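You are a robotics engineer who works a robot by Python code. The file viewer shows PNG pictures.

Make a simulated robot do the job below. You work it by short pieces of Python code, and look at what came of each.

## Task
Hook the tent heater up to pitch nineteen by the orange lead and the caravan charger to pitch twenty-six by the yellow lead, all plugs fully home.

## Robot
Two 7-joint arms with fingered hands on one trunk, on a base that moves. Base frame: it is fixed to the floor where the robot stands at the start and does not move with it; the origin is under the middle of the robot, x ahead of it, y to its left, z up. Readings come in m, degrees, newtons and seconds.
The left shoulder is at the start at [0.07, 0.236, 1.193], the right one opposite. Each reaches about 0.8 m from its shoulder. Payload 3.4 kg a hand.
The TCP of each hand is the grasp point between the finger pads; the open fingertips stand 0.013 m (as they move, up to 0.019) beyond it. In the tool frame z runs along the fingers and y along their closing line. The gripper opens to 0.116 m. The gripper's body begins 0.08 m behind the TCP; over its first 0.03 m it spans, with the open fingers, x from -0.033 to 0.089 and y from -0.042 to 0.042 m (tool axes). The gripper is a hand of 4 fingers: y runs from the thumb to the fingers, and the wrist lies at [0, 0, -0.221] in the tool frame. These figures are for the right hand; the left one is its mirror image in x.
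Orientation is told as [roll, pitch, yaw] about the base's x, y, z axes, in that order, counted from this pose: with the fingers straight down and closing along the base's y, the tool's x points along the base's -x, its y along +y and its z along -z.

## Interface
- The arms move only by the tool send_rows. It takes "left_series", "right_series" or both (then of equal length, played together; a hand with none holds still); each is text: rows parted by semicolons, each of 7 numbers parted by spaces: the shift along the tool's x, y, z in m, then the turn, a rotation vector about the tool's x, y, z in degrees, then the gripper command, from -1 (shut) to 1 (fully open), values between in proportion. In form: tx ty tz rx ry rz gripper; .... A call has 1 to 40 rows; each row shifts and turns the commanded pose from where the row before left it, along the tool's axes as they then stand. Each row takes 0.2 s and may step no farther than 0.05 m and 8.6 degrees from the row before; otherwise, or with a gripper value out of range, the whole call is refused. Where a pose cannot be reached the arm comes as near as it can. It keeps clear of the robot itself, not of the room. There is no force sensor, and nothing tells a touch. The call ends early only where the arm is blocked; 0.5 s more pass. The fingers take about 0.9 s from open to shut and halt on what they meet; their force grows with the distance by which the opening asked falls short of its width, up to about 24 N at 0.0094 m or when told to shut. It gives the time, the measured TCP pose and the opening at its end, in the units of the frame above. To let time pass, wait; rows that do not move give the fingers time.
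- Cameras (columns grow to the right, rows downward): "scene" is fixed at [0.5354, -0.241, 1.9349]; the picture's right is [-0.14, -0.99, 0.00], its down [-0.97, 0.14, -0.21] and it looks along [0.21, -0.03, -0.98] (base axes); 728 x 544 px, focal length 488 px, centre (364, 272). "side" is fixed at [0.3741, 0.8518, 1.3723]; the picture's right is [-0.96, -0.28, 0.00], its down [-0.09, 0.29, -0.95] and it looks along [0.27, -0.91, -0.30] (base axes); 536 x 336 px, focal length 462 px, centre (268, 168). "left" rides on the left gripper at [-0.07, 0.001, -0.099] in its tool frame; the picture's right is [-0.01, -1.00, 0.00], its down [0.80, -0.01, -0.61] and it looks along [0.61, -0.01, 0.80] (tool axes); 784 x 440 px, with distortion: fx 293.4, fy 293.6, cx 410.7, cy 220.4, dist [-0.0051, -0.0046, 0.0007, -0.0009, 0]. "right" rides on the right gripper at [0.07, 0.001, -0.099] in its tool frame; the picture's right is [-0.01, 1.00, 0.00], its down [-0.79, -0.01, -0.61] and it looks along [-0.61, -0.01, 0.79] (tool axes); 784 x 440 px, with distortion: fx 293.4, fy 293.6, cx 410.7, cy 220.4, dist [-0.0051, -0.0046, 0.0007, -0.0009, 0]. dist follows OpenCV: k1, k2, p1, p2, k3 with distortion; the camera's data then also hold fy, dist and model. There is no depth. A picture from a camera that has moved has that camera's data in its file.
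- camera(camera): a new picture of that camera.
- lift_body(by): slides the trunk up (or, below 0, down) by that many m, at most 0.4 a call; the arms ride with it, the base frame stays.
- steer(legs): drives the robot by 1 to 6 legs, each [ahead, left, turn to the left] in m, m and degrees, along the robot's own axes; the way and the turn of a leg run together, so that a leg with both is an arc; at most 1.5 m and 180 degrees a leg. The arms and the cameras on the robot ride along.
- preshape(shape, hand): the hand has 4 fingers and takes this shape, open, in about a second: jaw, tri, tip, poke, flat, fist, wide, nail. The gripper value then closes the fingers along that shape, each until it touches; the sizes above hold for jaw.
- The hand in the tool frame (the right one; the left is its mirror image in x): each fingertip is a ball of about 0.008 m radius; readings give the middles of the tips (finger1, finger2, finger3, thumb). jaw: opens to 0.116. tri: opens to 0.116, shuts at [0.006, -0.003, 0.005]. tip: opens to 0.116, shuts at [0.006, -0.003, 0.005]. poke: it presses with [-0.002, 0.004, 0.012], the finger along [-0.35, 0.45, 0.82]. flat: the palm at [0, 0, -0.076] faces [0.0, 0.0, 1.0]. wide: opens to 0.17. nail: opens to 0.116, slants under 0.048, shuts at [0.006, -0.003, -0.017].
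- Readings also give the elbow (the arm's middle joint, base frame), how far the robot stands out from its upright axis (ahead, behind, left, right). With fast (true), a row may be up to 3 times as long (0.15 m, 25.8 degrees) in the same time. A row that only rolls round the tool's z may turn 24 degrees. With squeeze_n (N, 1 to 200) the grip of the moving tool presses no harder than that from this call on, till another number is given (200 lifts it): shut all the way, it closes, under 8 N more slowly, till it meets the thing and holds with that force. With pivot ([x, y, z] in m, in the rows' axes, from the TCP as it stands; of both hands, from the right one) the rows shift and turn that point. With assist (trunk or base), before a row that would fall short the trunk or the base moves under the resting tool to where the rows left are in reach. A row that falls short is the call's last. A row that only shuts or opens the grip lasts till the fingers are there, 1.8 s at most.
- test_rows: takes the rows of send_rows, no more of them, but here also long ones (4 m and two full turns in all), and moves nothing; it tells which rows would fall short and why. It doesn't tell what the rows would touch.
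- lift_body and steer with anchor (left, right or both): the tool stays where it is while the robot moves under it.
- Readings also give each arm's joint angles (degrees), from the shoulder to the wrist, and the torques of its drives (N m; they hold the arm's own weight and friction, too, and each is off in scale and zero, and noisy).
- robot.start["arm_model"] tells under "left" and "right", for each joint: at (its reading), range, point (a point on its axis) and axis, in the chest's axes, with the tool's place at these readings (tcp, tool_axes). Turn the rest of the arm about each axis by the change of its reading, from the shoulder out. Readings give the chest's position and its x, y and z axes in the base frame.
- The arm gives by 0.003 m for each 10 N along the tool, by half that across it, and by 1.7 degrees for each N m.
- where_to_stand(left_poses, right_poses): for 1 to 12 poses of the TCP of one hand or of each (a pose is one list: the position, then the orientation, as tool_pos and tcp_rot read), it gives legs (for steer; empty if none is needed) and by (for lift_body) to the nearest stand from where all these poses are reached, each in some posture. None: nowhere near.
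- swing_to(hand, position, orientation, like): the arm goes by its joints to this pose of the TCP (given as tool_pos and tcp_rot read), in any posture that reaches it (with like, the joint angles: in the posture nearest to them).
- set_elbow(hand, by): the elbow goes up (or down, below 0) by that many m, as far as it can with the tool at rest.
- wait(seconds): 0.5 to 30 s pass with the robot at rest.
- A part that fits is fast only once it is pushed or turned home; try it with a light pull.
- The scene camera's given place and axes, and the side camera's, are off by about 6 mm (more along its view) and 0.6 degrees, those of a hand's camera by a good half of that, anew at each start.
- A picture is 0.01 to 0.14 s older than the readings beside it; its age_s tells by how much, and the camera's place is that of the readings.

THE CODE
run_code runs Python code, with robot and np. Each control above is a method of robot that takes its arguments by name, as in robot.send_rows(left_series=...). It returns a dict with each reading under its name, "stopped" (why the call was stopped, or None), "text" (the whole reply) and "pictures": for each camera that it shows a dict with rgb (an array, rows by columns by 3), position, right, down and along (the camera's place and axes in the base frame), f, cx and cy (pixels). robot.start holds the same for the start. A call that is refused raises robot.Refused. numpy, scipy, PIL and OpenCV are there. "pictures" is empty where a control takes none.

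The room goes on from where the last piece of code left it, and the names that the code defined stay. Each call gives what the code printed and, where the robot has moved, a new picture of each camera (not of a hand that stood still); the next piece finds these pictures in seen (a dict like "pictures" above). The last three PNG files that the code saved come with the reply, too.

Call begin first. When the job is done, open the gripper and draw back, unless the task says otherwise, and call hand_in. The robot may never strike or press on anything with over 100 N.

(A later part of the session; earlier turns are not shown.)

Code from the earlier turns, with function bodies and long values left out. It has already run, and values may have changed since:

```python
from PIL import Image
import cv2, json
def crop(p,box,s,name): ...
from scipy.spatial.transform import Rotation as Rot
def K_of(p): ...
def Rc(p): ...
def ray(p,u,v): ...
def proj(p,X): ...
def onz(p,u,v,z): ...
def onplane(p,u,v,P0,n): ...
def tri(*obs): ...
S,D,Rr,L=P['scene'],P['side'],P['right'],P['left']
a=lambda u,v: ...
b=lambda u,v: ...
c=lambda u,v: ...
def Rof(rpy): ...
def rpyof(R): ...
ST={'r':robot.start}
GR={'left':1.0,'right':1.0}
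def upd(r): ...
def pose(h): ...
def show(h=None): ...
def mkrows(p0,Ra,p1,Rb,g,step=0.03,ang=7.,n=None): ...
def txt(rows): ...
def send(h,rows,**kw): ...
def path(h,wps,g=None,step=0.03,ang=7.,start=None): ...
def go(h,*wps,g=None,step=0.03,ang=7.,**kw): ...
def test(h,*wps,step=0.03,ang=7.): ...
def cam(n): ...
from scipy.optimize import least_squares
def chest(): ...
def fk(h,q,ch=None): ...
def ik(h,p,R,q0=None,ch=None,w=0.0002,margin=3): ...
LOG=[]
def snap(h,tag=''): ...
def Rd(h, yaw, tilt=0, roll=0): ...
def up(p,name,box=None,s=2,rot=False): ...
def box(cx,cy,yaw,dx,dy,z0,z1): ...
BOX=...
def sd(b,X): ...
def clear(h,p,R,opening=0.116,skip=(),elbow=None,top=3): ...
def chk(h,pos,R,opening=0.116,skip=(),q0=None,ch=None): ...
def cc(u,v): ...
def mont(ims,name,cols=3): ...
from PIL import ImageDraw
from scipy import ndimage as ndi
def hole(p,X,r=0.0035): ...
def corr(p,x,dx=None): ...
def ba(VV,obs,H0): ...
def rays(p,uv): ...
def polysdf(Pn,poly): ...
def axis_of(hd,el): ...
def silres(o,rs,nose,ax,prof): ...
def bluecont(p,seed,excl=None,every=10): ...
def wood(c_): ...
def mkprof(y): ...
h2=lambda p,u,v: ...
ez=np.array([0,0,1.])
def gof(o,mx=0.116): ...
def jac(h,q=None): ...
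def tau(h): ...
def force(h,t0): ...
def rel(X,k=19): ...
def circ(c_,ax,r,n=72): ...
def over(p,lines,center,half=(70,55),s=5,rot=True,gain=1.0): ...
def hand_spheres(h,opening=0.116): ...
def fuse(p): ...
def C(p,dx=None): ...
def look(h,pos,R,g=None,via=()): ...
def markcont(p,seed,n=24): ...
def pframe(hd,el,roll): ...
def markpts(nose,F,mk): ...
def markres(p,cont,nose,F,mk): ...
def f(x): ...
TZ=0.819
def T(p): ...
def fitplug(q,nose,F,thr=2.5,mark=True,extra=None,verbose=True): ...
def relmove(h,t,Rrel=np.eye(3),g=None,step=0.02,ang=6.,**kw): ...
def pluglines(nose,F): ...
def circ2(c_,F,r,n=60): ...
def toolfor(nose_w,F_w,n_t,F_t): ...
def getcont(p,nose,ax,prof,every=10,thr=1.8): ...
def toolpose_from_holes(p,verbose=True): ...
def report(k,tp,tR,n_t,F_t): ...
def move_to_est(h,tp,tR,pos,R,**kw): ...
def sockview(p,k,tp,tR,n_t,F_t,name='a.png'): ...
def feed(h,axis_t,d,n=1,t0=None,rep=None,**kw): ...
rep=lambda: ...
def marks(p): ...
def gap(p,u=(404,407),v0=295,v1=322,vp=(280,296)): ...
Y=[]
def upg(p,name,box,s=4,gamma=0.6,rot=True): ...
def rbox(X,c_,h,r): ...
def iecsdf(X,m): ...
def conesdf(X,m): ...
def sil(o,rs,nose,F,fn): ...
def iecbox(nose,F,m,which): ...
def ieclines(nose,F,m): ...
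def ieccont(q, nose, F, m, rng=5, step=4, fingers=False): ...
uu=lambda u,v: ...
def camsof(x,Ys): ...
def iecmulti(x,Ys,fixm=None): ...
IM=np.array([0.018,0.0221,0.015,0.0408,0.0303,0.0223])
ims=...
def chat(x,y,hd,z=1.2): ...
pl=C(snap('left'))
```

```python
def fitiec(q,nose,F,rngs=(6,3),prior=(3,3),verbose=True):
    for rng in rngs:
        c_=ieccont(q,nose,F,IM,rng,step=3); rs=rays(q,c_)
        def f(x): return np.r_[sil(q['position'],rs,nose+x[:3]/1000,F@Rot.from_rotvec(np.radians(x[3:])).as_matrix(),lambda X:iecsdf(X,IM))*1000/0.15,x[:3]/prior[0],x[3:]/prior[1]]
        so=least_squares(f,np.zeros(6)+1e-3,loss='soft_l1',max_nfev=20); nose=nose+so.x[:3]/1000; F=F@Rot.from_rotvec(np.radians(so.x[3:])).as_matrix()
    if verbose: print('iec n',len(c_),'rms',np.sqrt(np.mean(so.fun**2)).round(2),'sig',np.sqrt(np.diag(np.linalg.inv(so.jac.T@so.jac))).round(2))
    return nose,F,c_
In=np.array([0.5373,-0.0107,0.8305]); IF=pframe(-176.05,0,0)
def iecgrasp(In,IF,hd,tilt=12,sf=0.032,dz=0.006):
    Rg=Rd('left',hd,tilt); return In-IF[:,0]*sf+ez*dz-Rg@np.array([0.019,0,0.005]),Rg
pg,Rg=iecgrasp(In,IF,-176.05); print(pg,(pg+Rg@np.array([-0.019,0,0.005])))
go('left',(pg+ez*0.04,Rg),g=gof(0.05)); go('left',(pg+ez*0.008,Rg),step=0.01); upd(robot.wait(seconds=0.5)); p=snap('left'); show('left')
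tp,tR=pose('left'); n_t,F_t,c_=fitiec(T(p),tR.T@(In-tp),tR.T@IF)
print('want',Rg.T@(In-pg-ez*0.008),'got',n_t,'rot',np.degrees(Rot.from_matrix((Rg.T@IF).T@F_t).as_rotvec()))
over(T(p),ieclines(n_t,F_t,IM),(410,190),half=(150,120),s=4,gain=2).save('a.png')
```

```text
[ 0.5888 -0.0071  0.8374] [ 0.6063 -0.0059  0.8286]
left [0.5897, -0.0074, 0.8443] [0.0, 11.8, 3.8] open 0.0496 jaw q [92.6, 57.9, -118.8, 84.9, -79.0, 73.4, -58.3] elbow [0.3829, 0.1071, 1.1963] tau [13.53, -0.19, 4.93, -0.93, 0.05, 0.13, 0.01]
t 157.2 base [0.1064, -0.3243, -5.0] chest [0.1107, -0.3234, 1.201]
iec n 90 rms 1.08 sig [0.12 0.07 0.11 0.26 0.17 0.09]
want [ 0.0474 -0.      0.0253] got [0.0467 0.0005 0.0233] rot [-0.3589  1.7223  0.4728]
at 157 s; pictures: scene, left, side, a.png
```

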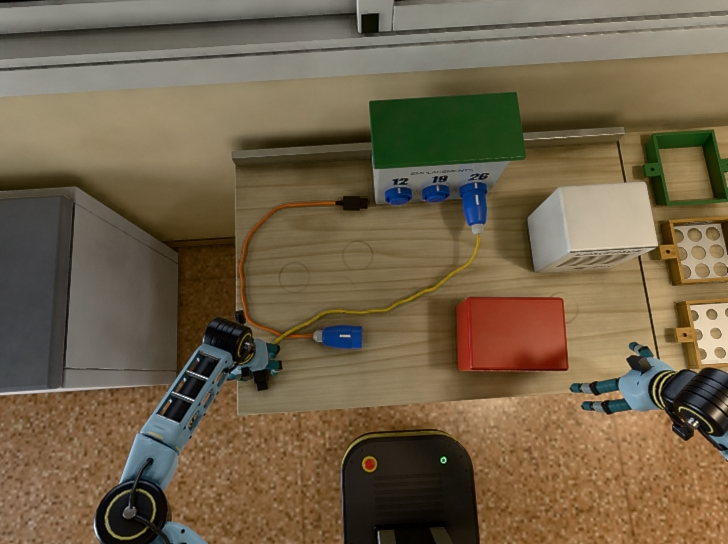

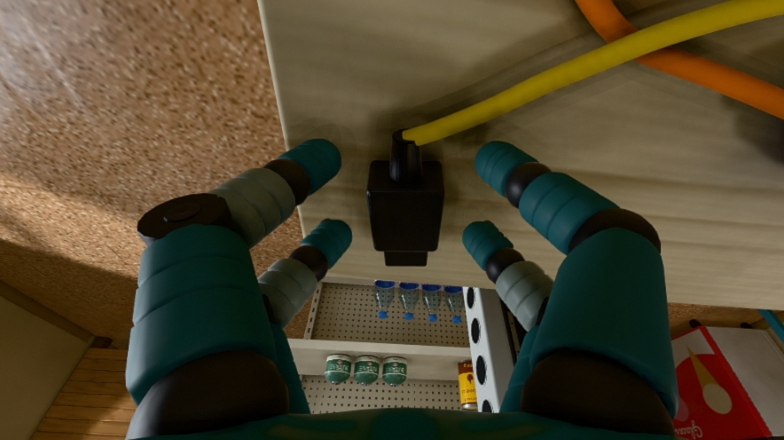

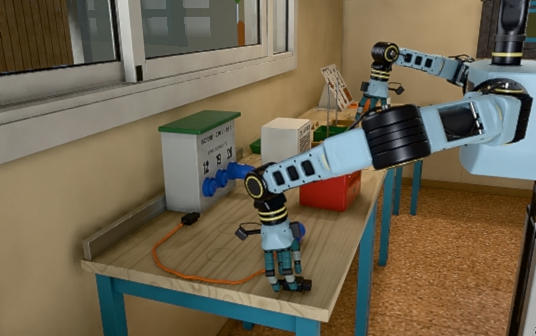

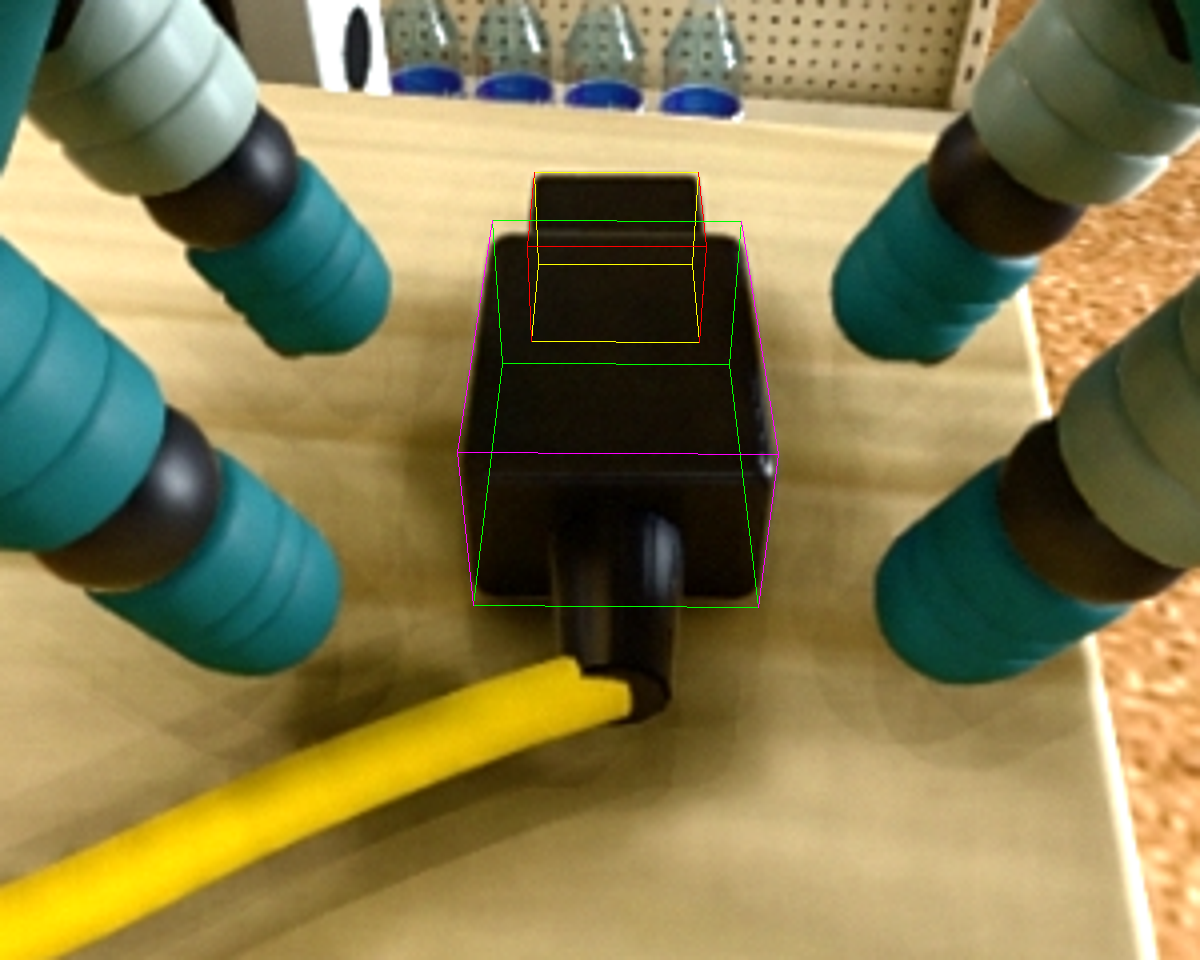

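```python
Y2=Y+[LOG[-2],LOG[-1]]
def iecsdf(X,m):
    nl,nw,nh,bl,bw,bh=m[:6]; rn,rb=(m[6],m[7]) if len(m)>6 else (0.001,0.002)
    return np.minimum(rbox(X,np.array([-nl/2-0.002,0,0]),np.array([nl/2+0.002,nw/2,nh/2]),rn),rbox(X,np.array([-nl-bl/2,0,0]),np.array([bl/2,bw/2,bh/2]),rb))
_ib=iecbox
def iecbox(nose,F,m,which): return _ib(nose,F,m[:6],which)
def cams2(x,Ys): return [C(p,np.r_[x[14+6*i:17+6*i]/1000,np.radians(x[17+6*i:20+6*i])]) for i,p in enumerate(Ys)]
x=np.r_[In*1000,-176.05,0,0,IM[:6]*1000,1,2.5,np.zeros(6*len(Y2))]+1e-3
for rng in (6,3):
    cs=cams2(x,Y2); cons=[ieccont(q,x[:3]/1000,pframe(*x[3:6]),x[6:14]/1000,rng) for q in cs]
    def f(x):
        cs=cams2(x,Y2); F=pframe(*x[3:6]); d=x[14:].reshape(-1,6)
        return np.concatenate([sil(q['position'],rays(q,c_),x[:3]/1000,F,lambda X:iecsdf(X,x[6:14]/1000))*1000/0.15 for q,c_ in zip(cs,cons)]+[(d[:,:3]/0.6).ravel(),(d[:,3:]/0.08).ravel()])
    so=least_squares(f,x,loss='soft_l1',max_nfev=12); x=so.x
print([len(c_) for c_ in cons],x[:14].round(2),'rms',np.sqrt(np.mean(so.fun**2)).round(2)); print(np.sqrt(np.diag(np.linalg.inv(so.jac.T@so.jac)))[:14].round(2)); print(x[14:].reshape(-1,6).round(2))
xi=x.copy()
ims=[]
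k=0
for q,c_ in zip(cams2(x,Y2),cons):
    r_=so.fun[k:k+len(c_)]*0.15; k+=len(c_); cu,cv_=c_.mean(0); b_=(int(cu-90),int(cv_-90),int(cu+90),int(cv_+90)); im=upg(q,None,b_,s=2.8,rot=False); d=ImageDraw.Draw(im)
    for pt,e in zip(c_,r_):
        u,v=(pt+0.5-b_[:2])*2.8; d.ellipse((u-1.5,v-1.5,u+1.5,v+1.5),fill=(0,255,0) if abs(e)<0.15 else ((255,0,0) if e>0 else (0,100,255)))
    ims.append(im)
mont(ims,'a.png')
```

```text
[83, 90, 76, 72, 74] [ 537.69  -10.3   831.56 -175.87    0.04   -0.68   18.28   22.43   15.     40.59   30.64   21.43    1.29    1.93] rms 1.75
[0.55 0.43 0.76 0.09 0.21 0.2  0.15 0.15 0.22 0.26 0.19 0.23 0.17 0.18]
[[ 0.8   0.41  0.48  0.71  0.03  0.01]
 [-0.05 -1.14 -0.44 -0.01 -0.03 -0.29]
 [ 0.05  0.52  0.24 -0.02 -0.16  0.25]
 [-0.    0.25  0.03 -0.06 -0.01  0.07]
 [-0.79 -0.62 -0.32  0.    0.34 -0.07]]
at 157 s; pictures: a.png
```

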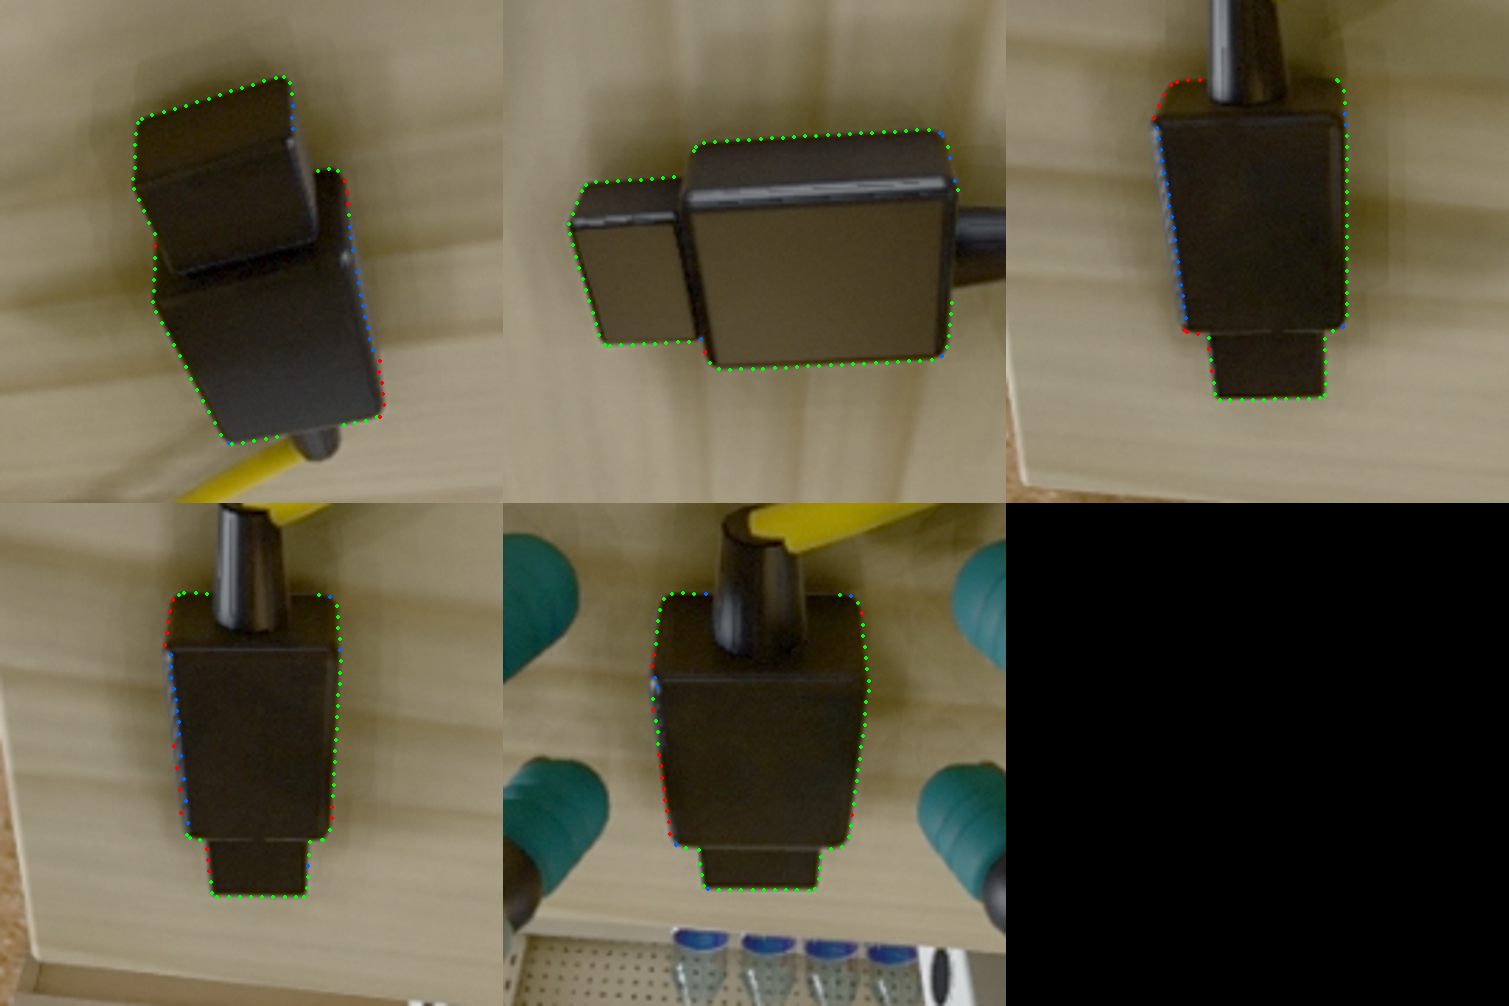

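```python
import inspect
def ieccont(q,nose,F,m,rng=5,step=4,kb=0.8):
    U_=4; mask=np.zeros((440*U_,784*U_),np.uint8)
    for wh in (0,1):
        uv=(proj(q,iecbox(nose,F,m,wh))+0.5)*U_-0.5; cv2.fillConvexPoly(mask,cv2.convexHull(uv.round().astype(np.int32)),1)
    cs,_=cv2.findContours(mask,cv2.RETR_EXTERNAL,cv2.CHAIN_APPROX_NONE); c_=(max(cs,key=len)[:,0,:].astype(float)+0.5)/U_-0.5
    cs_=ndi.gaussian_filter1d(c_,3,axis=0,mode='wrap'); tg=np.roll(cs_,-4,0)-np.roll(cs_,4,0); nr=np.c_[-tg[:,1],tg[:,0]]; nr/=np.linalg.norm(nr,axis=1)[:,None]+1e-9
    im=q['rgb'].astype(np.float32); ts=np.arange(-rng-3,rng+3.01,0.25); out=[]
    for pt,n_ in zip(cs_[::step*U_],nr[::step*U_]):
        a_=pt+n_*1.5
        if not(10<pt[0]<774 and 10<pt[1]<430): continue
        if mask[int((a_[1]+0.5)*U_),int((a_[0]+0.5)*U_)]: n_=-n_
        xy=pt+ts[:,None]*n_; col=np.stack([ndi.map_coordinates(im[...,k],[xy[:,1],xy[:,0]],order=1) for k in range(3)],1)
        g=col[:,0]-kb*col[:,2]; dg=g[8:]-g[:-8]; dg=dg[8:-8]; k=dg.argmax()
        if dg[k]<5 or k in (0,len(dg)-1): continue
        k+=12; co=col[k+7]; ci=col[k-7]
        if co[0]<0.8*co[1]: continue
        if col[k-12:k-5,2].max()>0.6*co[2] and co[2]>25 or ci[0]>0.6*co[0]: continue   # highlight inside
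        g=col[:,:2].mean(1) if co[1]>0.5*co[0] else col[:,0]
        lo,hi=g[k-7],g[k+7]; th=(lo+hi)/2; j=[i for i in range(k-7,k+7) if g[i]<th<=g[i+1]]
        if not j: continue
        j=j[-1]; w_=(th-g[j])/(g[j+1]-g[j]); out.append(xy[j]*(1-w_)+xy[j+1]*w_)
    out=np.array(out); d=sil(q['position'],rays(q,out),nose,F,lambda X:conesdf(X,m))
    return out[d>0.0015]
x=xi.copy(); x[14:]=1e-3
for rng in (5,3):
    cs=cams2(x,Y2); cons=[ieccont(q,x[:3]/1000,pframe(*x[3:6]),x[6:14]/1000,rng) for q in cs]
    def f(x):
        cs=cams2(x,Y2); F=pframe(*x[3:6]); d=x[14:].reshape(-1,6)
        r_=np.concatenate([sil(q['position'],rays(q,c_),x[:3]/1000,F,lambda X:iecsdf(X,x[6:14]/1000))*1000/0.15 for q,c_ in zip(cs,cons)])
        return np.r_[np.sign(r_)*np.sqrt(np.log1p(r_**2)),(d[:,:3]/0.6).ravel(),(d[:,3:]/0.1).ravel()]
    so=least_squares(f,x,max_nfev=12); x=so.x
print([len(c_) for c_ in cons],x[:14].round(2),'rms',np.sqrt(np.mean(so.fun**2)).round(2)); print(np.sqrt(np.diag(np.linalg.inv(so.jac.T@so.jac)))[:14].round(2)); print(x[14:].reshape(-1,6).round(2))
ims=[];k=0
for q,c_ in zip(cams2(x,Y2),cons):
    r_=so.fun[k:k+len(c_)]*0.15; k+=len(c_); cu,cv_=c_.mean(0); b_=(int(cu-90),int(cv_-90),int(cu+90),int(cv_+90)); im=upg(q,None,b_,s=2.8,rot=False); d=ImageDraw.Draw(im)
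    for pt,e in zip(c_,r_):
        u,v=(pt+0.5-b_[:2])*2.8; d.ellipse((u-1.5,v-1.5,u+1.5,v+1.5),fill=(0,255,0) if abs(e)<0.12 else ((255,0,0) if e>0 else (0,100,255)))
    ims.append(im)
mont(ims,'a.png')
```

```text
[76, 87, 56, 55, 64] [ 537.26  -10.45  830.75 -175.6    -0.05    0.03   18.03   22.58   15.08   41.4    31.57   22.1     1.26    2.91] rms 0.5
[0.36 0.28 0.48 0.06 0.15 0.15 0.12 0.1  0.2  0.17 0.12 0.19 0.15 0.15]
[[-0.04  0.83  0.39  0.07  0.03  0.01]
 [-0.17 -0.52 -0.13 -0.01 -0.04 -0.06]
 [-0.11  0.18 -0.46 -0.02  0.    0.05]
 [ 0.27  0.01  0.05 -0.02  0.    0.01]
 [ 0.06 -0.5   0.15 -0.02 -0.   -0.01]]
at 157 s; pictures: a.png
```

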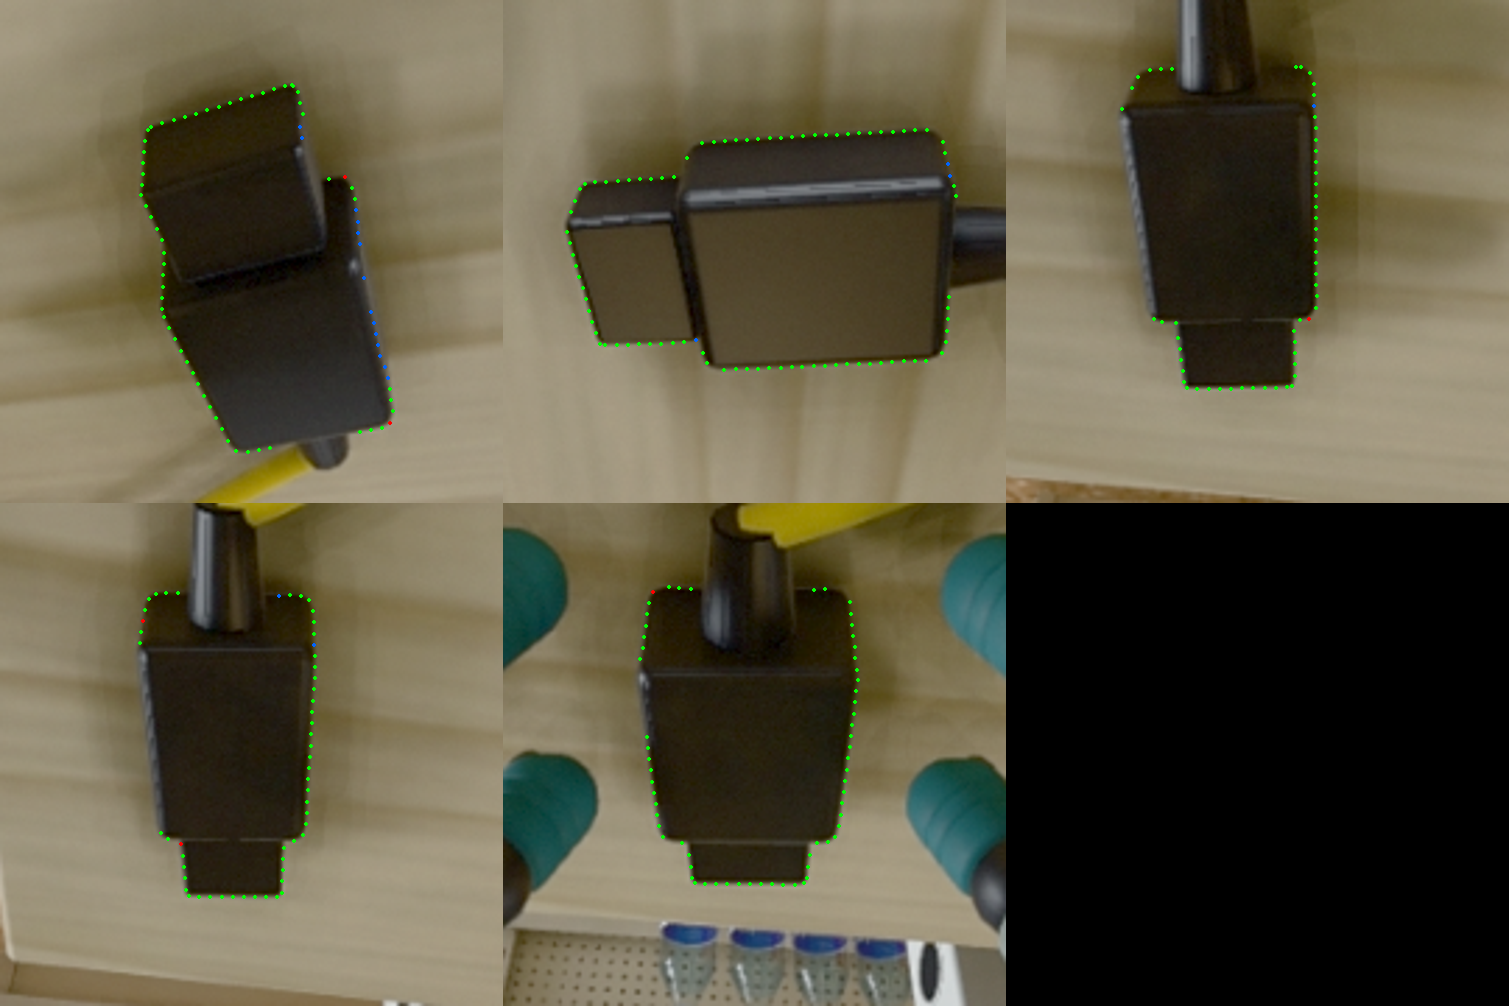

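```python
IM=x[6:14]/1000; In=x[:3]/1000; IF=pframe(x[3],0,0)
def fitiec(q,nose,F,rngs=(6,3),prior=(3,3),verbose=True):
    for rng in rngs:
        c_=ieccont(q,nose,F,IM,rng,step=2); rs=rays(q,c_)
        def f(x,rob):
            r_=sil(q['position'],rs,nose+x[:3]/1000,F@Rot.from_rotvec(np.radians(x[3:])).as_matrix(),lambda X:iecsdf(X,IM))*1000/0.15
            return np.r_[np.sign(r_)*np.sqrt(np.log1p(r_**2)) if rob else np.sign(r_)*np.sqrt(2*(np.sqrt(1+r_**2)-1)),x[:3]/prior[0],x[3:]/prior[1]]
        so=least_squares(f,np.zeros(6)+1e-3,max_nfev=20,args=(False,)); so=least_squares(f,so.x,max_nfev=20,args=(True,))
        nose=nose+so.x[:3]/1000; F=F@Rot.from_rotvec(np.radians(so.x[3:])).as_matrix()
    if verbose: print('iec n',len(c_),'rms',np.sqrt(np.mean(so.fun**2)).round(2),'sig',np.sqrt(np.diag(np.linalg.inv(so.jac.T@so.jac))).round(2))
    return nose,F,c_
pg,Rg=iecgrasp(In,IF,x[3],dz=0.0062); nw,Fw=Rg.T@(In-pg),Rg.T@IF
n_t,F_t,c_=fitiec(T(p),tR.T@(In-tp),tR.T@IF); print(n_t,nw,np.degrees(Rot.from_matrix(Fw.T@F_t).as_rotvec()))
# tool pose estimated from the plug, orientation from the reading
tp_e=In-tR@n_t; print(tp_e-tp)
move_to_est('left',tp_e,tR,pg,Rg,step=0.004); upd(robot.wait(seconds=0.5)); p=snap('left'); show('left')
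n_t,F_t,c_=fitiec(T(p),nw,Fw); print('before',n_t,nw,np.degrees(Rot.from_matrix(Fw.T@F_t).as_rotvec()))
for o in (0.038,0.028,0.018,0.008):
    r=send('left',[[0]*6+[gof(o)]]); print(o,r['left_opening'],r['left_fingertips'])
r=send('left',[[0]*6+[-1]]); upd(robot.wait(seconds=0.5)); print(ST['r']['left_fingertips']); show('left'); p=snap('left')
n1,F1,c_=fitiec(T(p),n_t,F_t); print('after',n1,np.degrees(Rot.from_matrix(Fw.T@F1).as_rotvec()))
over(T(p),ieclines(n1,F1,IM),(410,200),half=(150,120),s=4,gain=2).save('a.png')
```

```text
iec n 128 rms 0.34 sig [0.09 0.05 0.09 0.19 0.13 0.06]
[0.0487 0.0004 0.0249] [ 0.049  -0.      0.0177] [-0.0524 -0.2317  0.5584]
[0.0003 0.     0.0009]
left [0.5881, -0.0061, 0.8392] [0.0, 12.0, 4.2] open 0.0496 jaw q [91.8, 57.8, -118.9, 84.4, -79.1, 72.6, -58.1] elbow [0.3829, 0.1094, 1.1931] tau [13.55, -0.05, 4.91, -1.02, 0.05, 0.11, 0.03]
t 158.5 base [0.1064, -0.3243, -5.0] chest [0.1107, -0.3234, 1.201]
iec n 131 rms 0.4 sig [0.09 0.05 0.08 0.18 0.12 0.06]
before [ 0.0491 -0.0002  0.0183] [ 0.049  -0.      0.0177] [-0.1942 -0.244   0.0598]
0.038 0.0366 [[-0.0189, 0.0269, 0.0046], [0.0188, 0.027, 0.0055], [0.0191, -0.0273, 0.0052], [-0.0197, -0.0271, 0.0053]]
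0.028 0.0274 [[-0.0191, 0.0231, 0.0051], [0.0197, 0.0235, 0.0049], [0.0191, -0.0231, 0.0051], [-0.0196, -0.0223, 0.0046]]
0.018 0.0231 [[-0.0188, 0.0111, 0.0015], [0.0195, 0.0214, 0.0042], [0.0186, -0.0213, 0.0041], [-0.0193, -0.0132, 0.0014]]
0.008 0.0213 [[-0.019, 0.0096, 0.002], [0.0194, 0.0192, 0.004], [0.0186, -0.0213, 0.0041], [-0.0196, -0.0122, 0.0024]]
[[-0.019, 0.0096, 0.002], [0.0194, 0.0192, 0.004], [0.0186, -0.0213, 0.0041], [-0.0196, -0.0122, 0.0024]]
left [0.5881, -0.0061, 0.8388] [0.0, 12.0, 4.3] open 0.0213 jaw q [91.7, 57.8, -118.9, 84.4, -79.1, 72.6, -58.1] elbow [0.3826, 0.1094, 1.1922] tau [13.58, -0.13, 4.94, -0.99, 0.05, 0.13, 0.04]
t 163.3 base [0.1064, -0.3243, -5.0] chest [0.1107, -0.3234, 1.201]
iec n 72 rms 0.4 sig [0.21 0.05 0.2  0.24 0.18 0.08]
after [0.0489 0.0001 0.0179] [-0.3318 -0.0135 -0.7537]
at 163 s; pictures: scene, left, side, a.png
```

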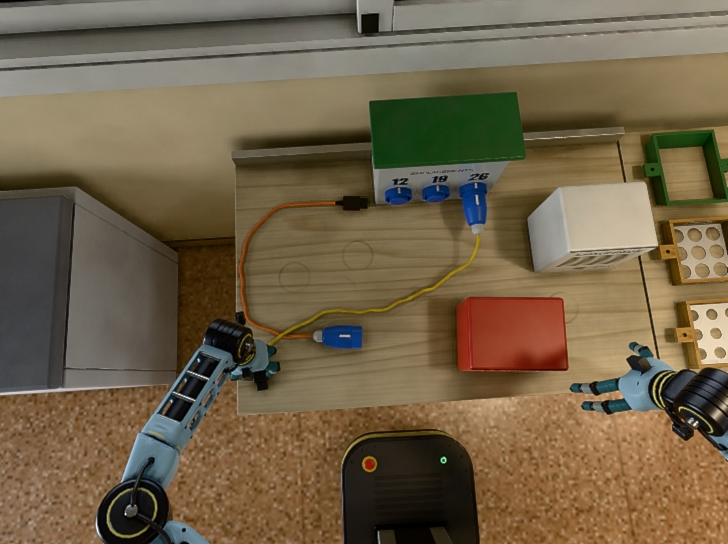

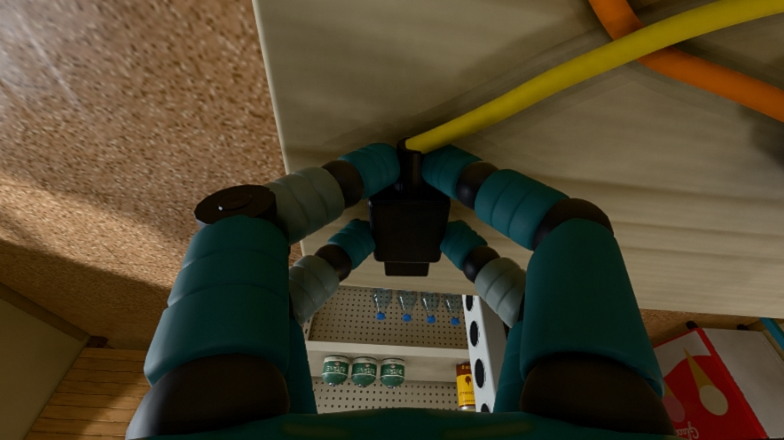

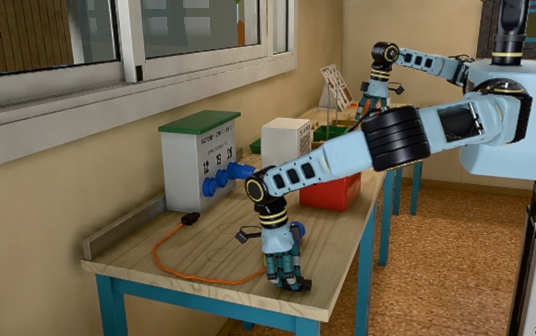

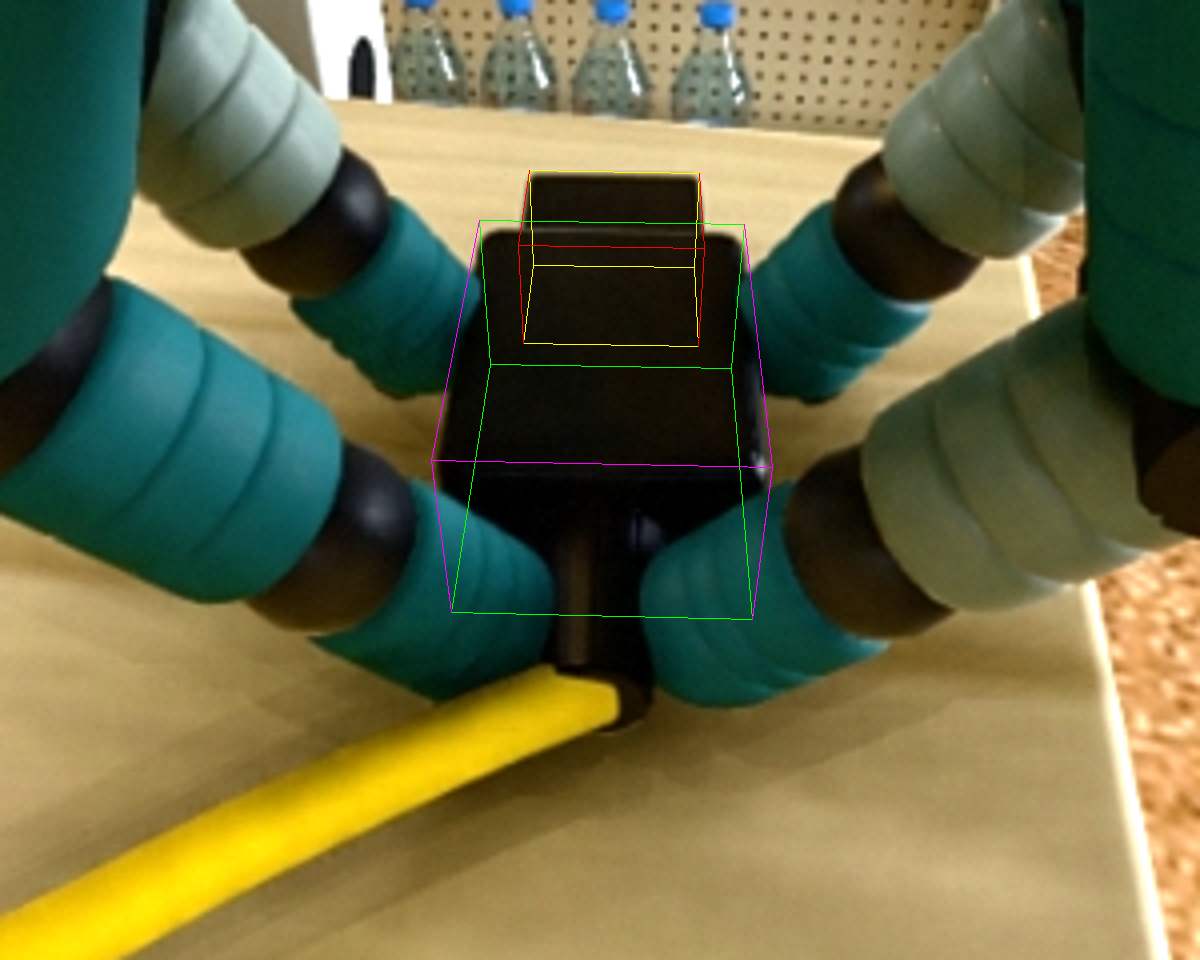

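```python
n_t,F_t=n1,F1
wps=[((0.592,-0.025,0.865),Rd('left',-175,12)),((0.64,-0.16,0.98),Rd('left',-165,12)),((0.62,-0.29,1.03),Rd('left',-135,12)),((0.52,-0.35,0.98),Rd('left',-85,12))]
q=None
for pos,R in wps: q=chk('left',pos,R,opening=0.04,q0=q)
go('left',*wps[:1],step=0.01,ang=6); p=snap('left'); n1,F1,c_=fitiec(T(p),n_t,F_t); print('lifted',n1,np.degrees(Rot.from_matrix(F_t.T@F1).as_rotvec()))
go('left',*wps[1:],step=0.02,ang=6); show()
```

```text
[ 0.592 -0.025  0.865] [  95.   56. -118.   86.  -78.   76.  -55.] 0.0 0.0 el [0.39 0.11 1.2 ] [(0.027, 'table', 'tip'), (0.339, 'roof', 'wrist'), (0.359, 'pillar', 'wrist')]
[ 0.64 -0.16  0.98] [ 102.   37. -110.   76.  -67.   87.  -35.] 0.0 0.0 el [0.44 0.03 1.24] [(0.142, 'table', 'tip'), (0.228, 'roof', 'cam'), (0.248, 'pillar', 'cam')]
[ 0.62 -0.29  1.03] [ 108.   24. -108.   77.  -60.   82.    8.] 0.0 0.0 el [ 0.45 -0.03  1.27] [(0.153, 'charger', 'tip'), (0.192, 'table', 'tip'), (0.223, 'roof', 'cam')]
[ 0.52 -0.35  0.98] [ 115.   24. -117.  109.  -71.   56.   86.] 0.0 0.0 el [ 0.44 -0.03  1.3 ] [(0.081, 'charger', 'tip'), (0.142, 'table', 'tip'), (0.291, 'yplug', 'tip')]
iec n 43 rms 0.54 sig [0.23 0.1  0.26 0.39 0.28 0.12]
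lifted [0.0484 0.0001 0.0174] [-0.13    0.1127  0.1237]
left [0.5184, -0.3505, 0.9834] [0.1, 12.2, 94.7] open 0.0216 jaw q [118.2, 23.6, -118.9, 110.3, -69.0, 54.4, 85.0] elbow [0.4387, -0.0279, 1.3103] tau [13.26, 0.42, 5.23, -2.62, 0.01, -0.14, -0.01]
right [0.4778, -0.6717, 1.0573] [-0.1, -10.1, 25.3] open 0.1158 jaw q [76.5, 84.9, -60.8, 125.3, -83.8, 93.6, 100.6] elbow [0.1844, -0.8382, 1.206] tau [7.02, 2.24, 6.85, -0.45, 0.0, -0.16, 0.01]
t 170.9 base [0.1064, -0.3243, -5.0] chest [0.1105, -0.3248, 1.1994]
at 171 s; pictures: scene, left, side
```

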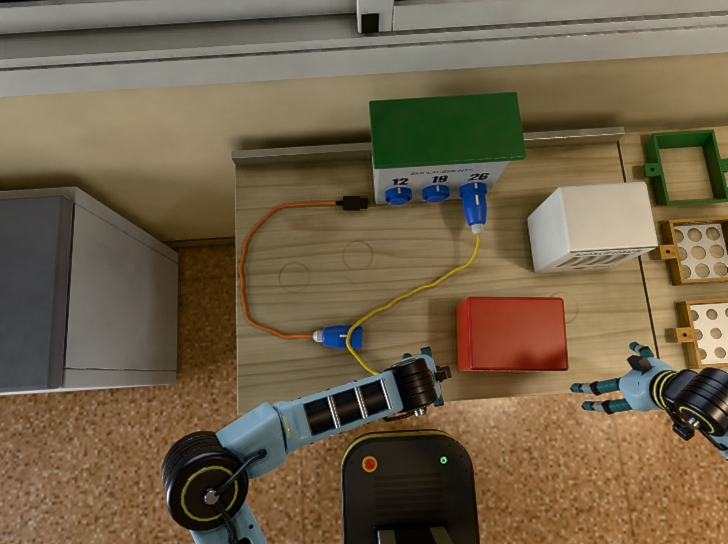

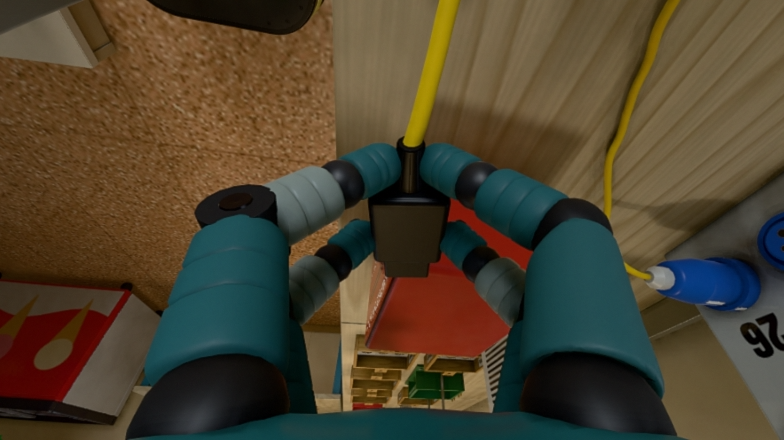

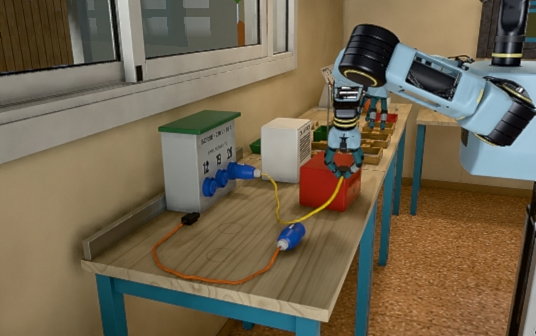

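```python
r=upd(robot.steer(legs=[[-0.05,-0.30,0],[0,0,25]],anchor='left')); show()
```

```text
left [0.5208, -0.3552, 0.9816] [0.0, 12.0, 94.5] open 0.0215 jaw q [106.4, 22.0, -116.6, 72.7, -57.9, 70.2, 26.2] elbow [0.2354, -0.2047, 1.2645] tau [17.15, -0.21, 5.16, -2.83, 0.09, -0.02, -0.01]
right [0.5136, -0.7787, 1.0588] [-0.1, -10.2, 49.9] open 0.1158 jaw q [76.3, 85.1, -60.9, 125.6, -83.9, 93.2, 100.6] elbow [0.3146, -1.0488, 1.2053] tau [6.97, 2.13, 6.77, -0.65, 0.0, -0.22, -0.06]
t 181.2 base [0.032, -0.6155, 20.0] chest [0.0371, -0.6147, 1.2031]
at 181 s; pictures: scene, right, left, side
```

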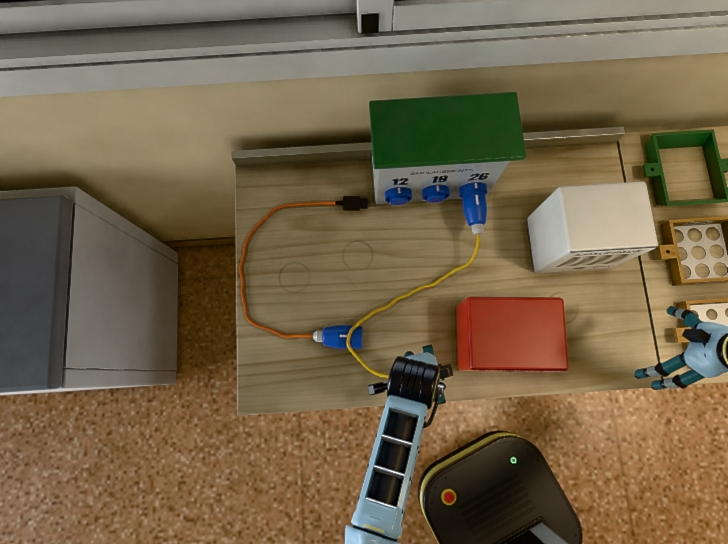

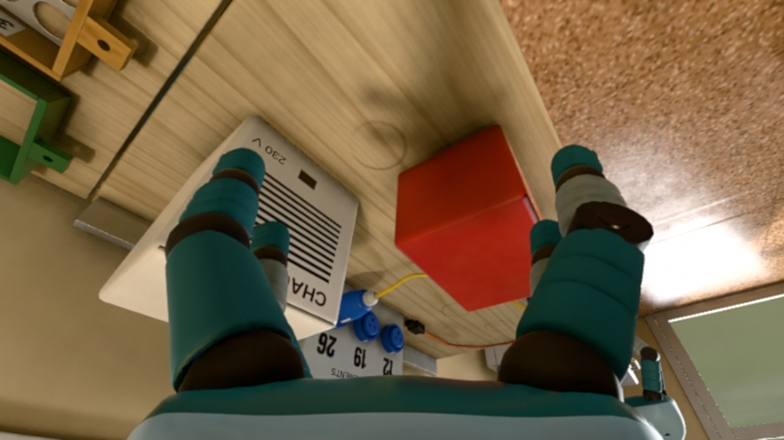

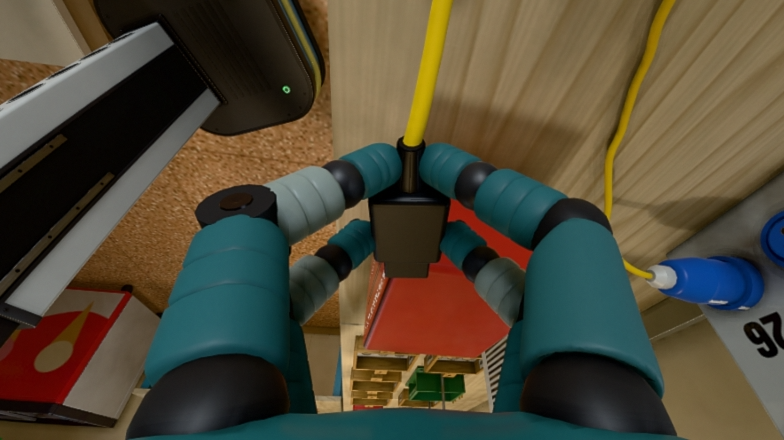

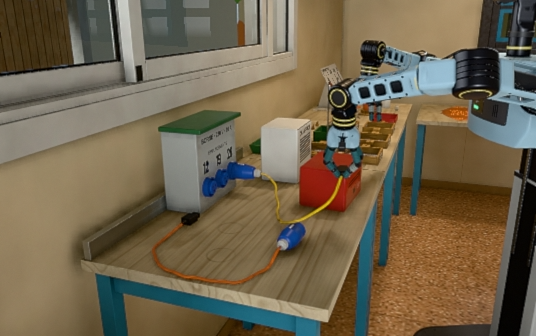

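```python
wps=[((0.44,-0.41,0.93),Rd('left',-55,12)),((0.435,-0.49,0.865),Rd('left',-35,12)),((0.43,-0.534,0.862),Rd('left',-8.5,12))]
q=None
for pos,R in wps: q=chk('left',pos,R,opening=0.04,q0=q)
go('left',*wps[:2],step=0.015,ang=5); upd(robot.wait(seconds=0.5)); Z=[snap('left')]
go('left',wps[2],step=0.015,ang=5); upd(robot.wait(seconds=0.5)); Z.append(snap('left')); show('left')
upg(Z[0],'a.png',(260,130,560,400),s=3.5,gamma=0.7); upg(Z[1],'b.png',(260,130,560,400),s=3.5,gamma=0.7)
```

```text
[ 0.44 -0.41  0.93] [ 114.   26. -128.  105.  -71.   48.   81.] 0.0 0.0 el [ 0.21 -0.19  1.29] [(0.056, 'charger', 'tip'), (0.093, 'table', 'tip'), (0.34, 'yplug', 'tip')]
[ 0.435 -0.49   0.865] [ 109.    7. -131.  102.  -85.   39.  124.] 0.0 0.0 el [ 0.27 -0.27  1.27] [(0.032, 'table', 'tip'), (0.045, 'charger', 'fing'), (0.297, 'heater', 'block')]
[ 0.43  -0.534  0.862] [ 110.   -4. -130.  100.  -88.   43.  163.] 0.0 0.0 el [ 0.28 -0.32  1.28] [(0.032, 'table', 'tip'), (0.054, 'charger', 'tip'), (0.282, 'heater', 'block')]
left [0.4303, -0.535, 0.8593] [0.0, 11.6, 171.3] open 0.0211 jaw q [110.1, -4.4, -130.3, 99.9, -87.1, 42.8, 162.3] elbow [0.2791, -0.3209, 1.2783] tau [13.57, 1.74, 4.45, -2.08, -0.07, -0.02, 0.02]
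t 187.5 base [0.032, -0.6155, 19.9] chest [0.0359, -0.615, 1.2012]
at 188 s; pictures: scene, left, side, a.png, b.png
```

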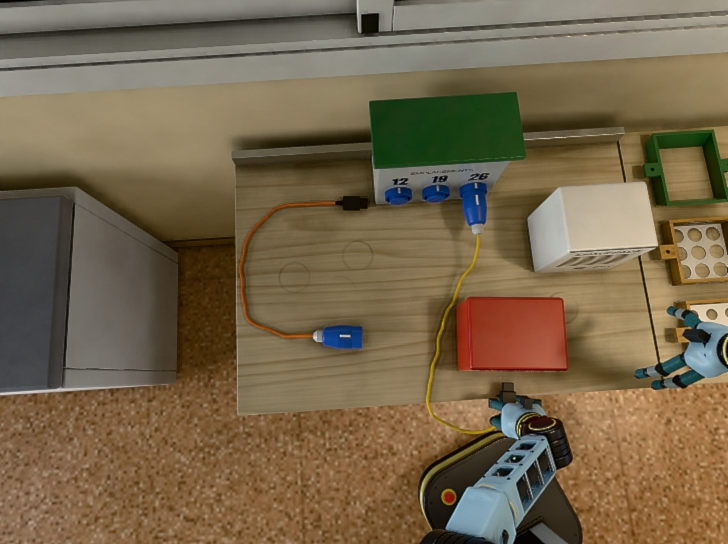

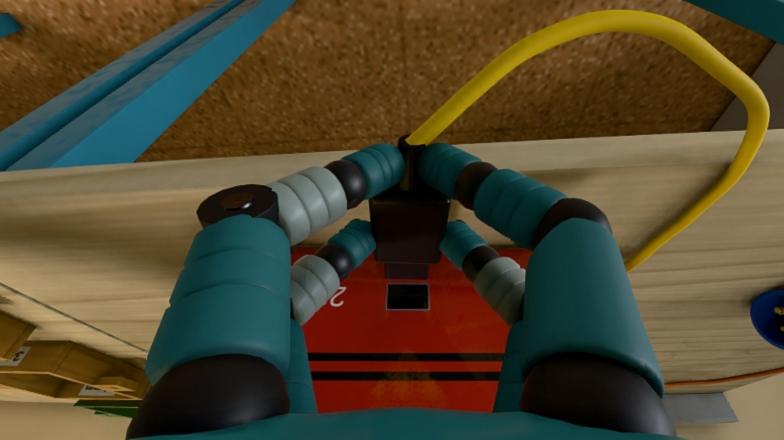

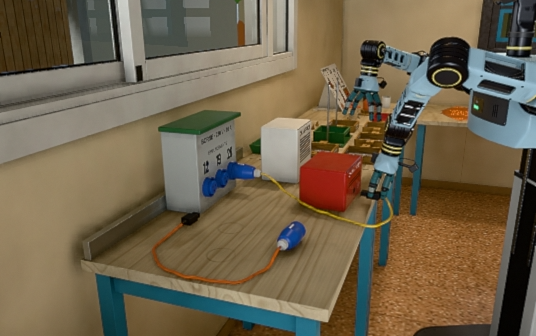

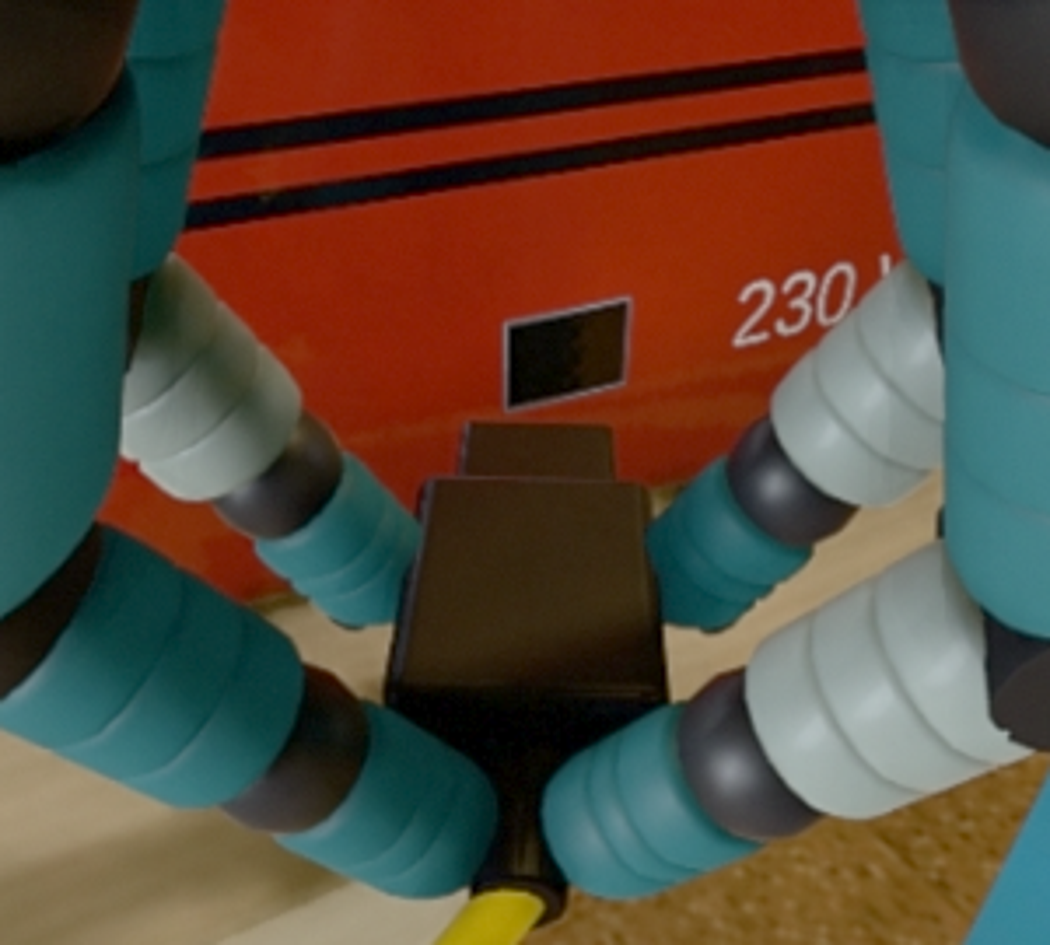

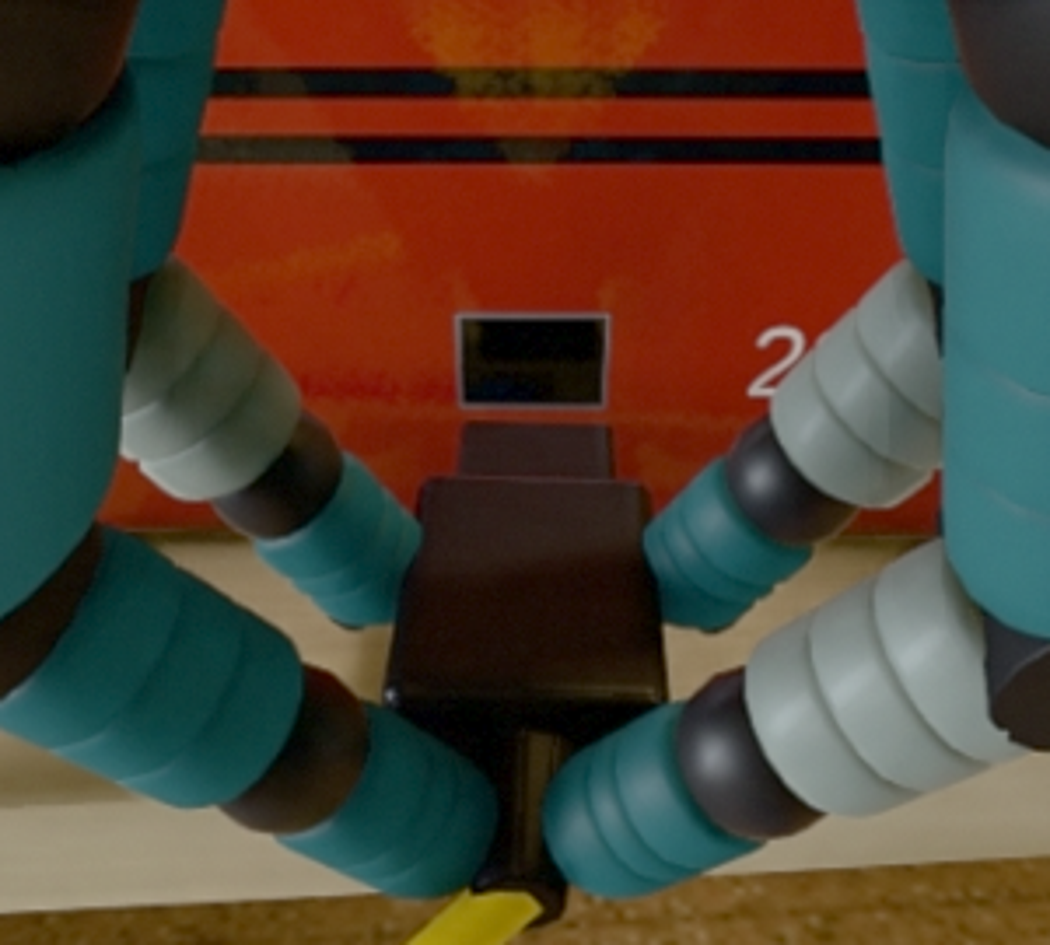

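```python
Rs=Rd('right',81.5,0)
chk('right',(0.61,-0.562,0.975),Rs,0.05)
go('right',((0.58,-0.64,1.03),Rd('right',70,0)),((0.61,-0.562,0.975),Rs),g=gof(0.05)); go('right',((0.61,-0.562,0.966),Rs),step=0.005); show('right')
tr0=tau('right'); 
for i in range(10):
    r=send('right',[[0,0,0.002,0,0,0,GR['right']]]); F=force('right',tr0); print(pose('right')[0],F.round(1))
    if F[2]<-12: break
```

```text
[ 0.61  -0.562  0.975] [ 82.  27. -79.  72. -99.  95.  72.] 0.0 0.0 el [ 0.45 -0.82  1.17] [(0.017, 'charger', 'tip'), (0.092, 'heater', 'fing'), (0.141, 'table', 'tip')]
right [0.6107, -0.5609, 0.9667] [0.3, -0.2, 81.5] open 0.05 jaw q [78.7, 26.9, -74.4, 73.4, -102.7, 96.7, 72.5] elbow [0.4505, -0.8212, 1.1594] tau [15.28, 0.69, 6.71, 1.0, -0.05, -0.13, -0.05]
t 191.8 base [0.032, -0.6155, 19.9] chest [0.0374, -0.6144, 1.2015]
[ 0.6101 -0.5626  0.9645] [-0.6  0.5  0.2]
[ 0.6123 -0.5604  0.9631] [-0.7  0.1 -1.8]
[ 0.6122 -0.5603  0.963 ] [-1.   1.6 -5.1]
[ 0.6125 -0.5603  0.9628] [ -1.    1.3 -11.6]
[ 0.6125 -0.5603  0.9628] [ -0.7   1.8 -15.7]
at 194 s; pictures: scene, right, side
```

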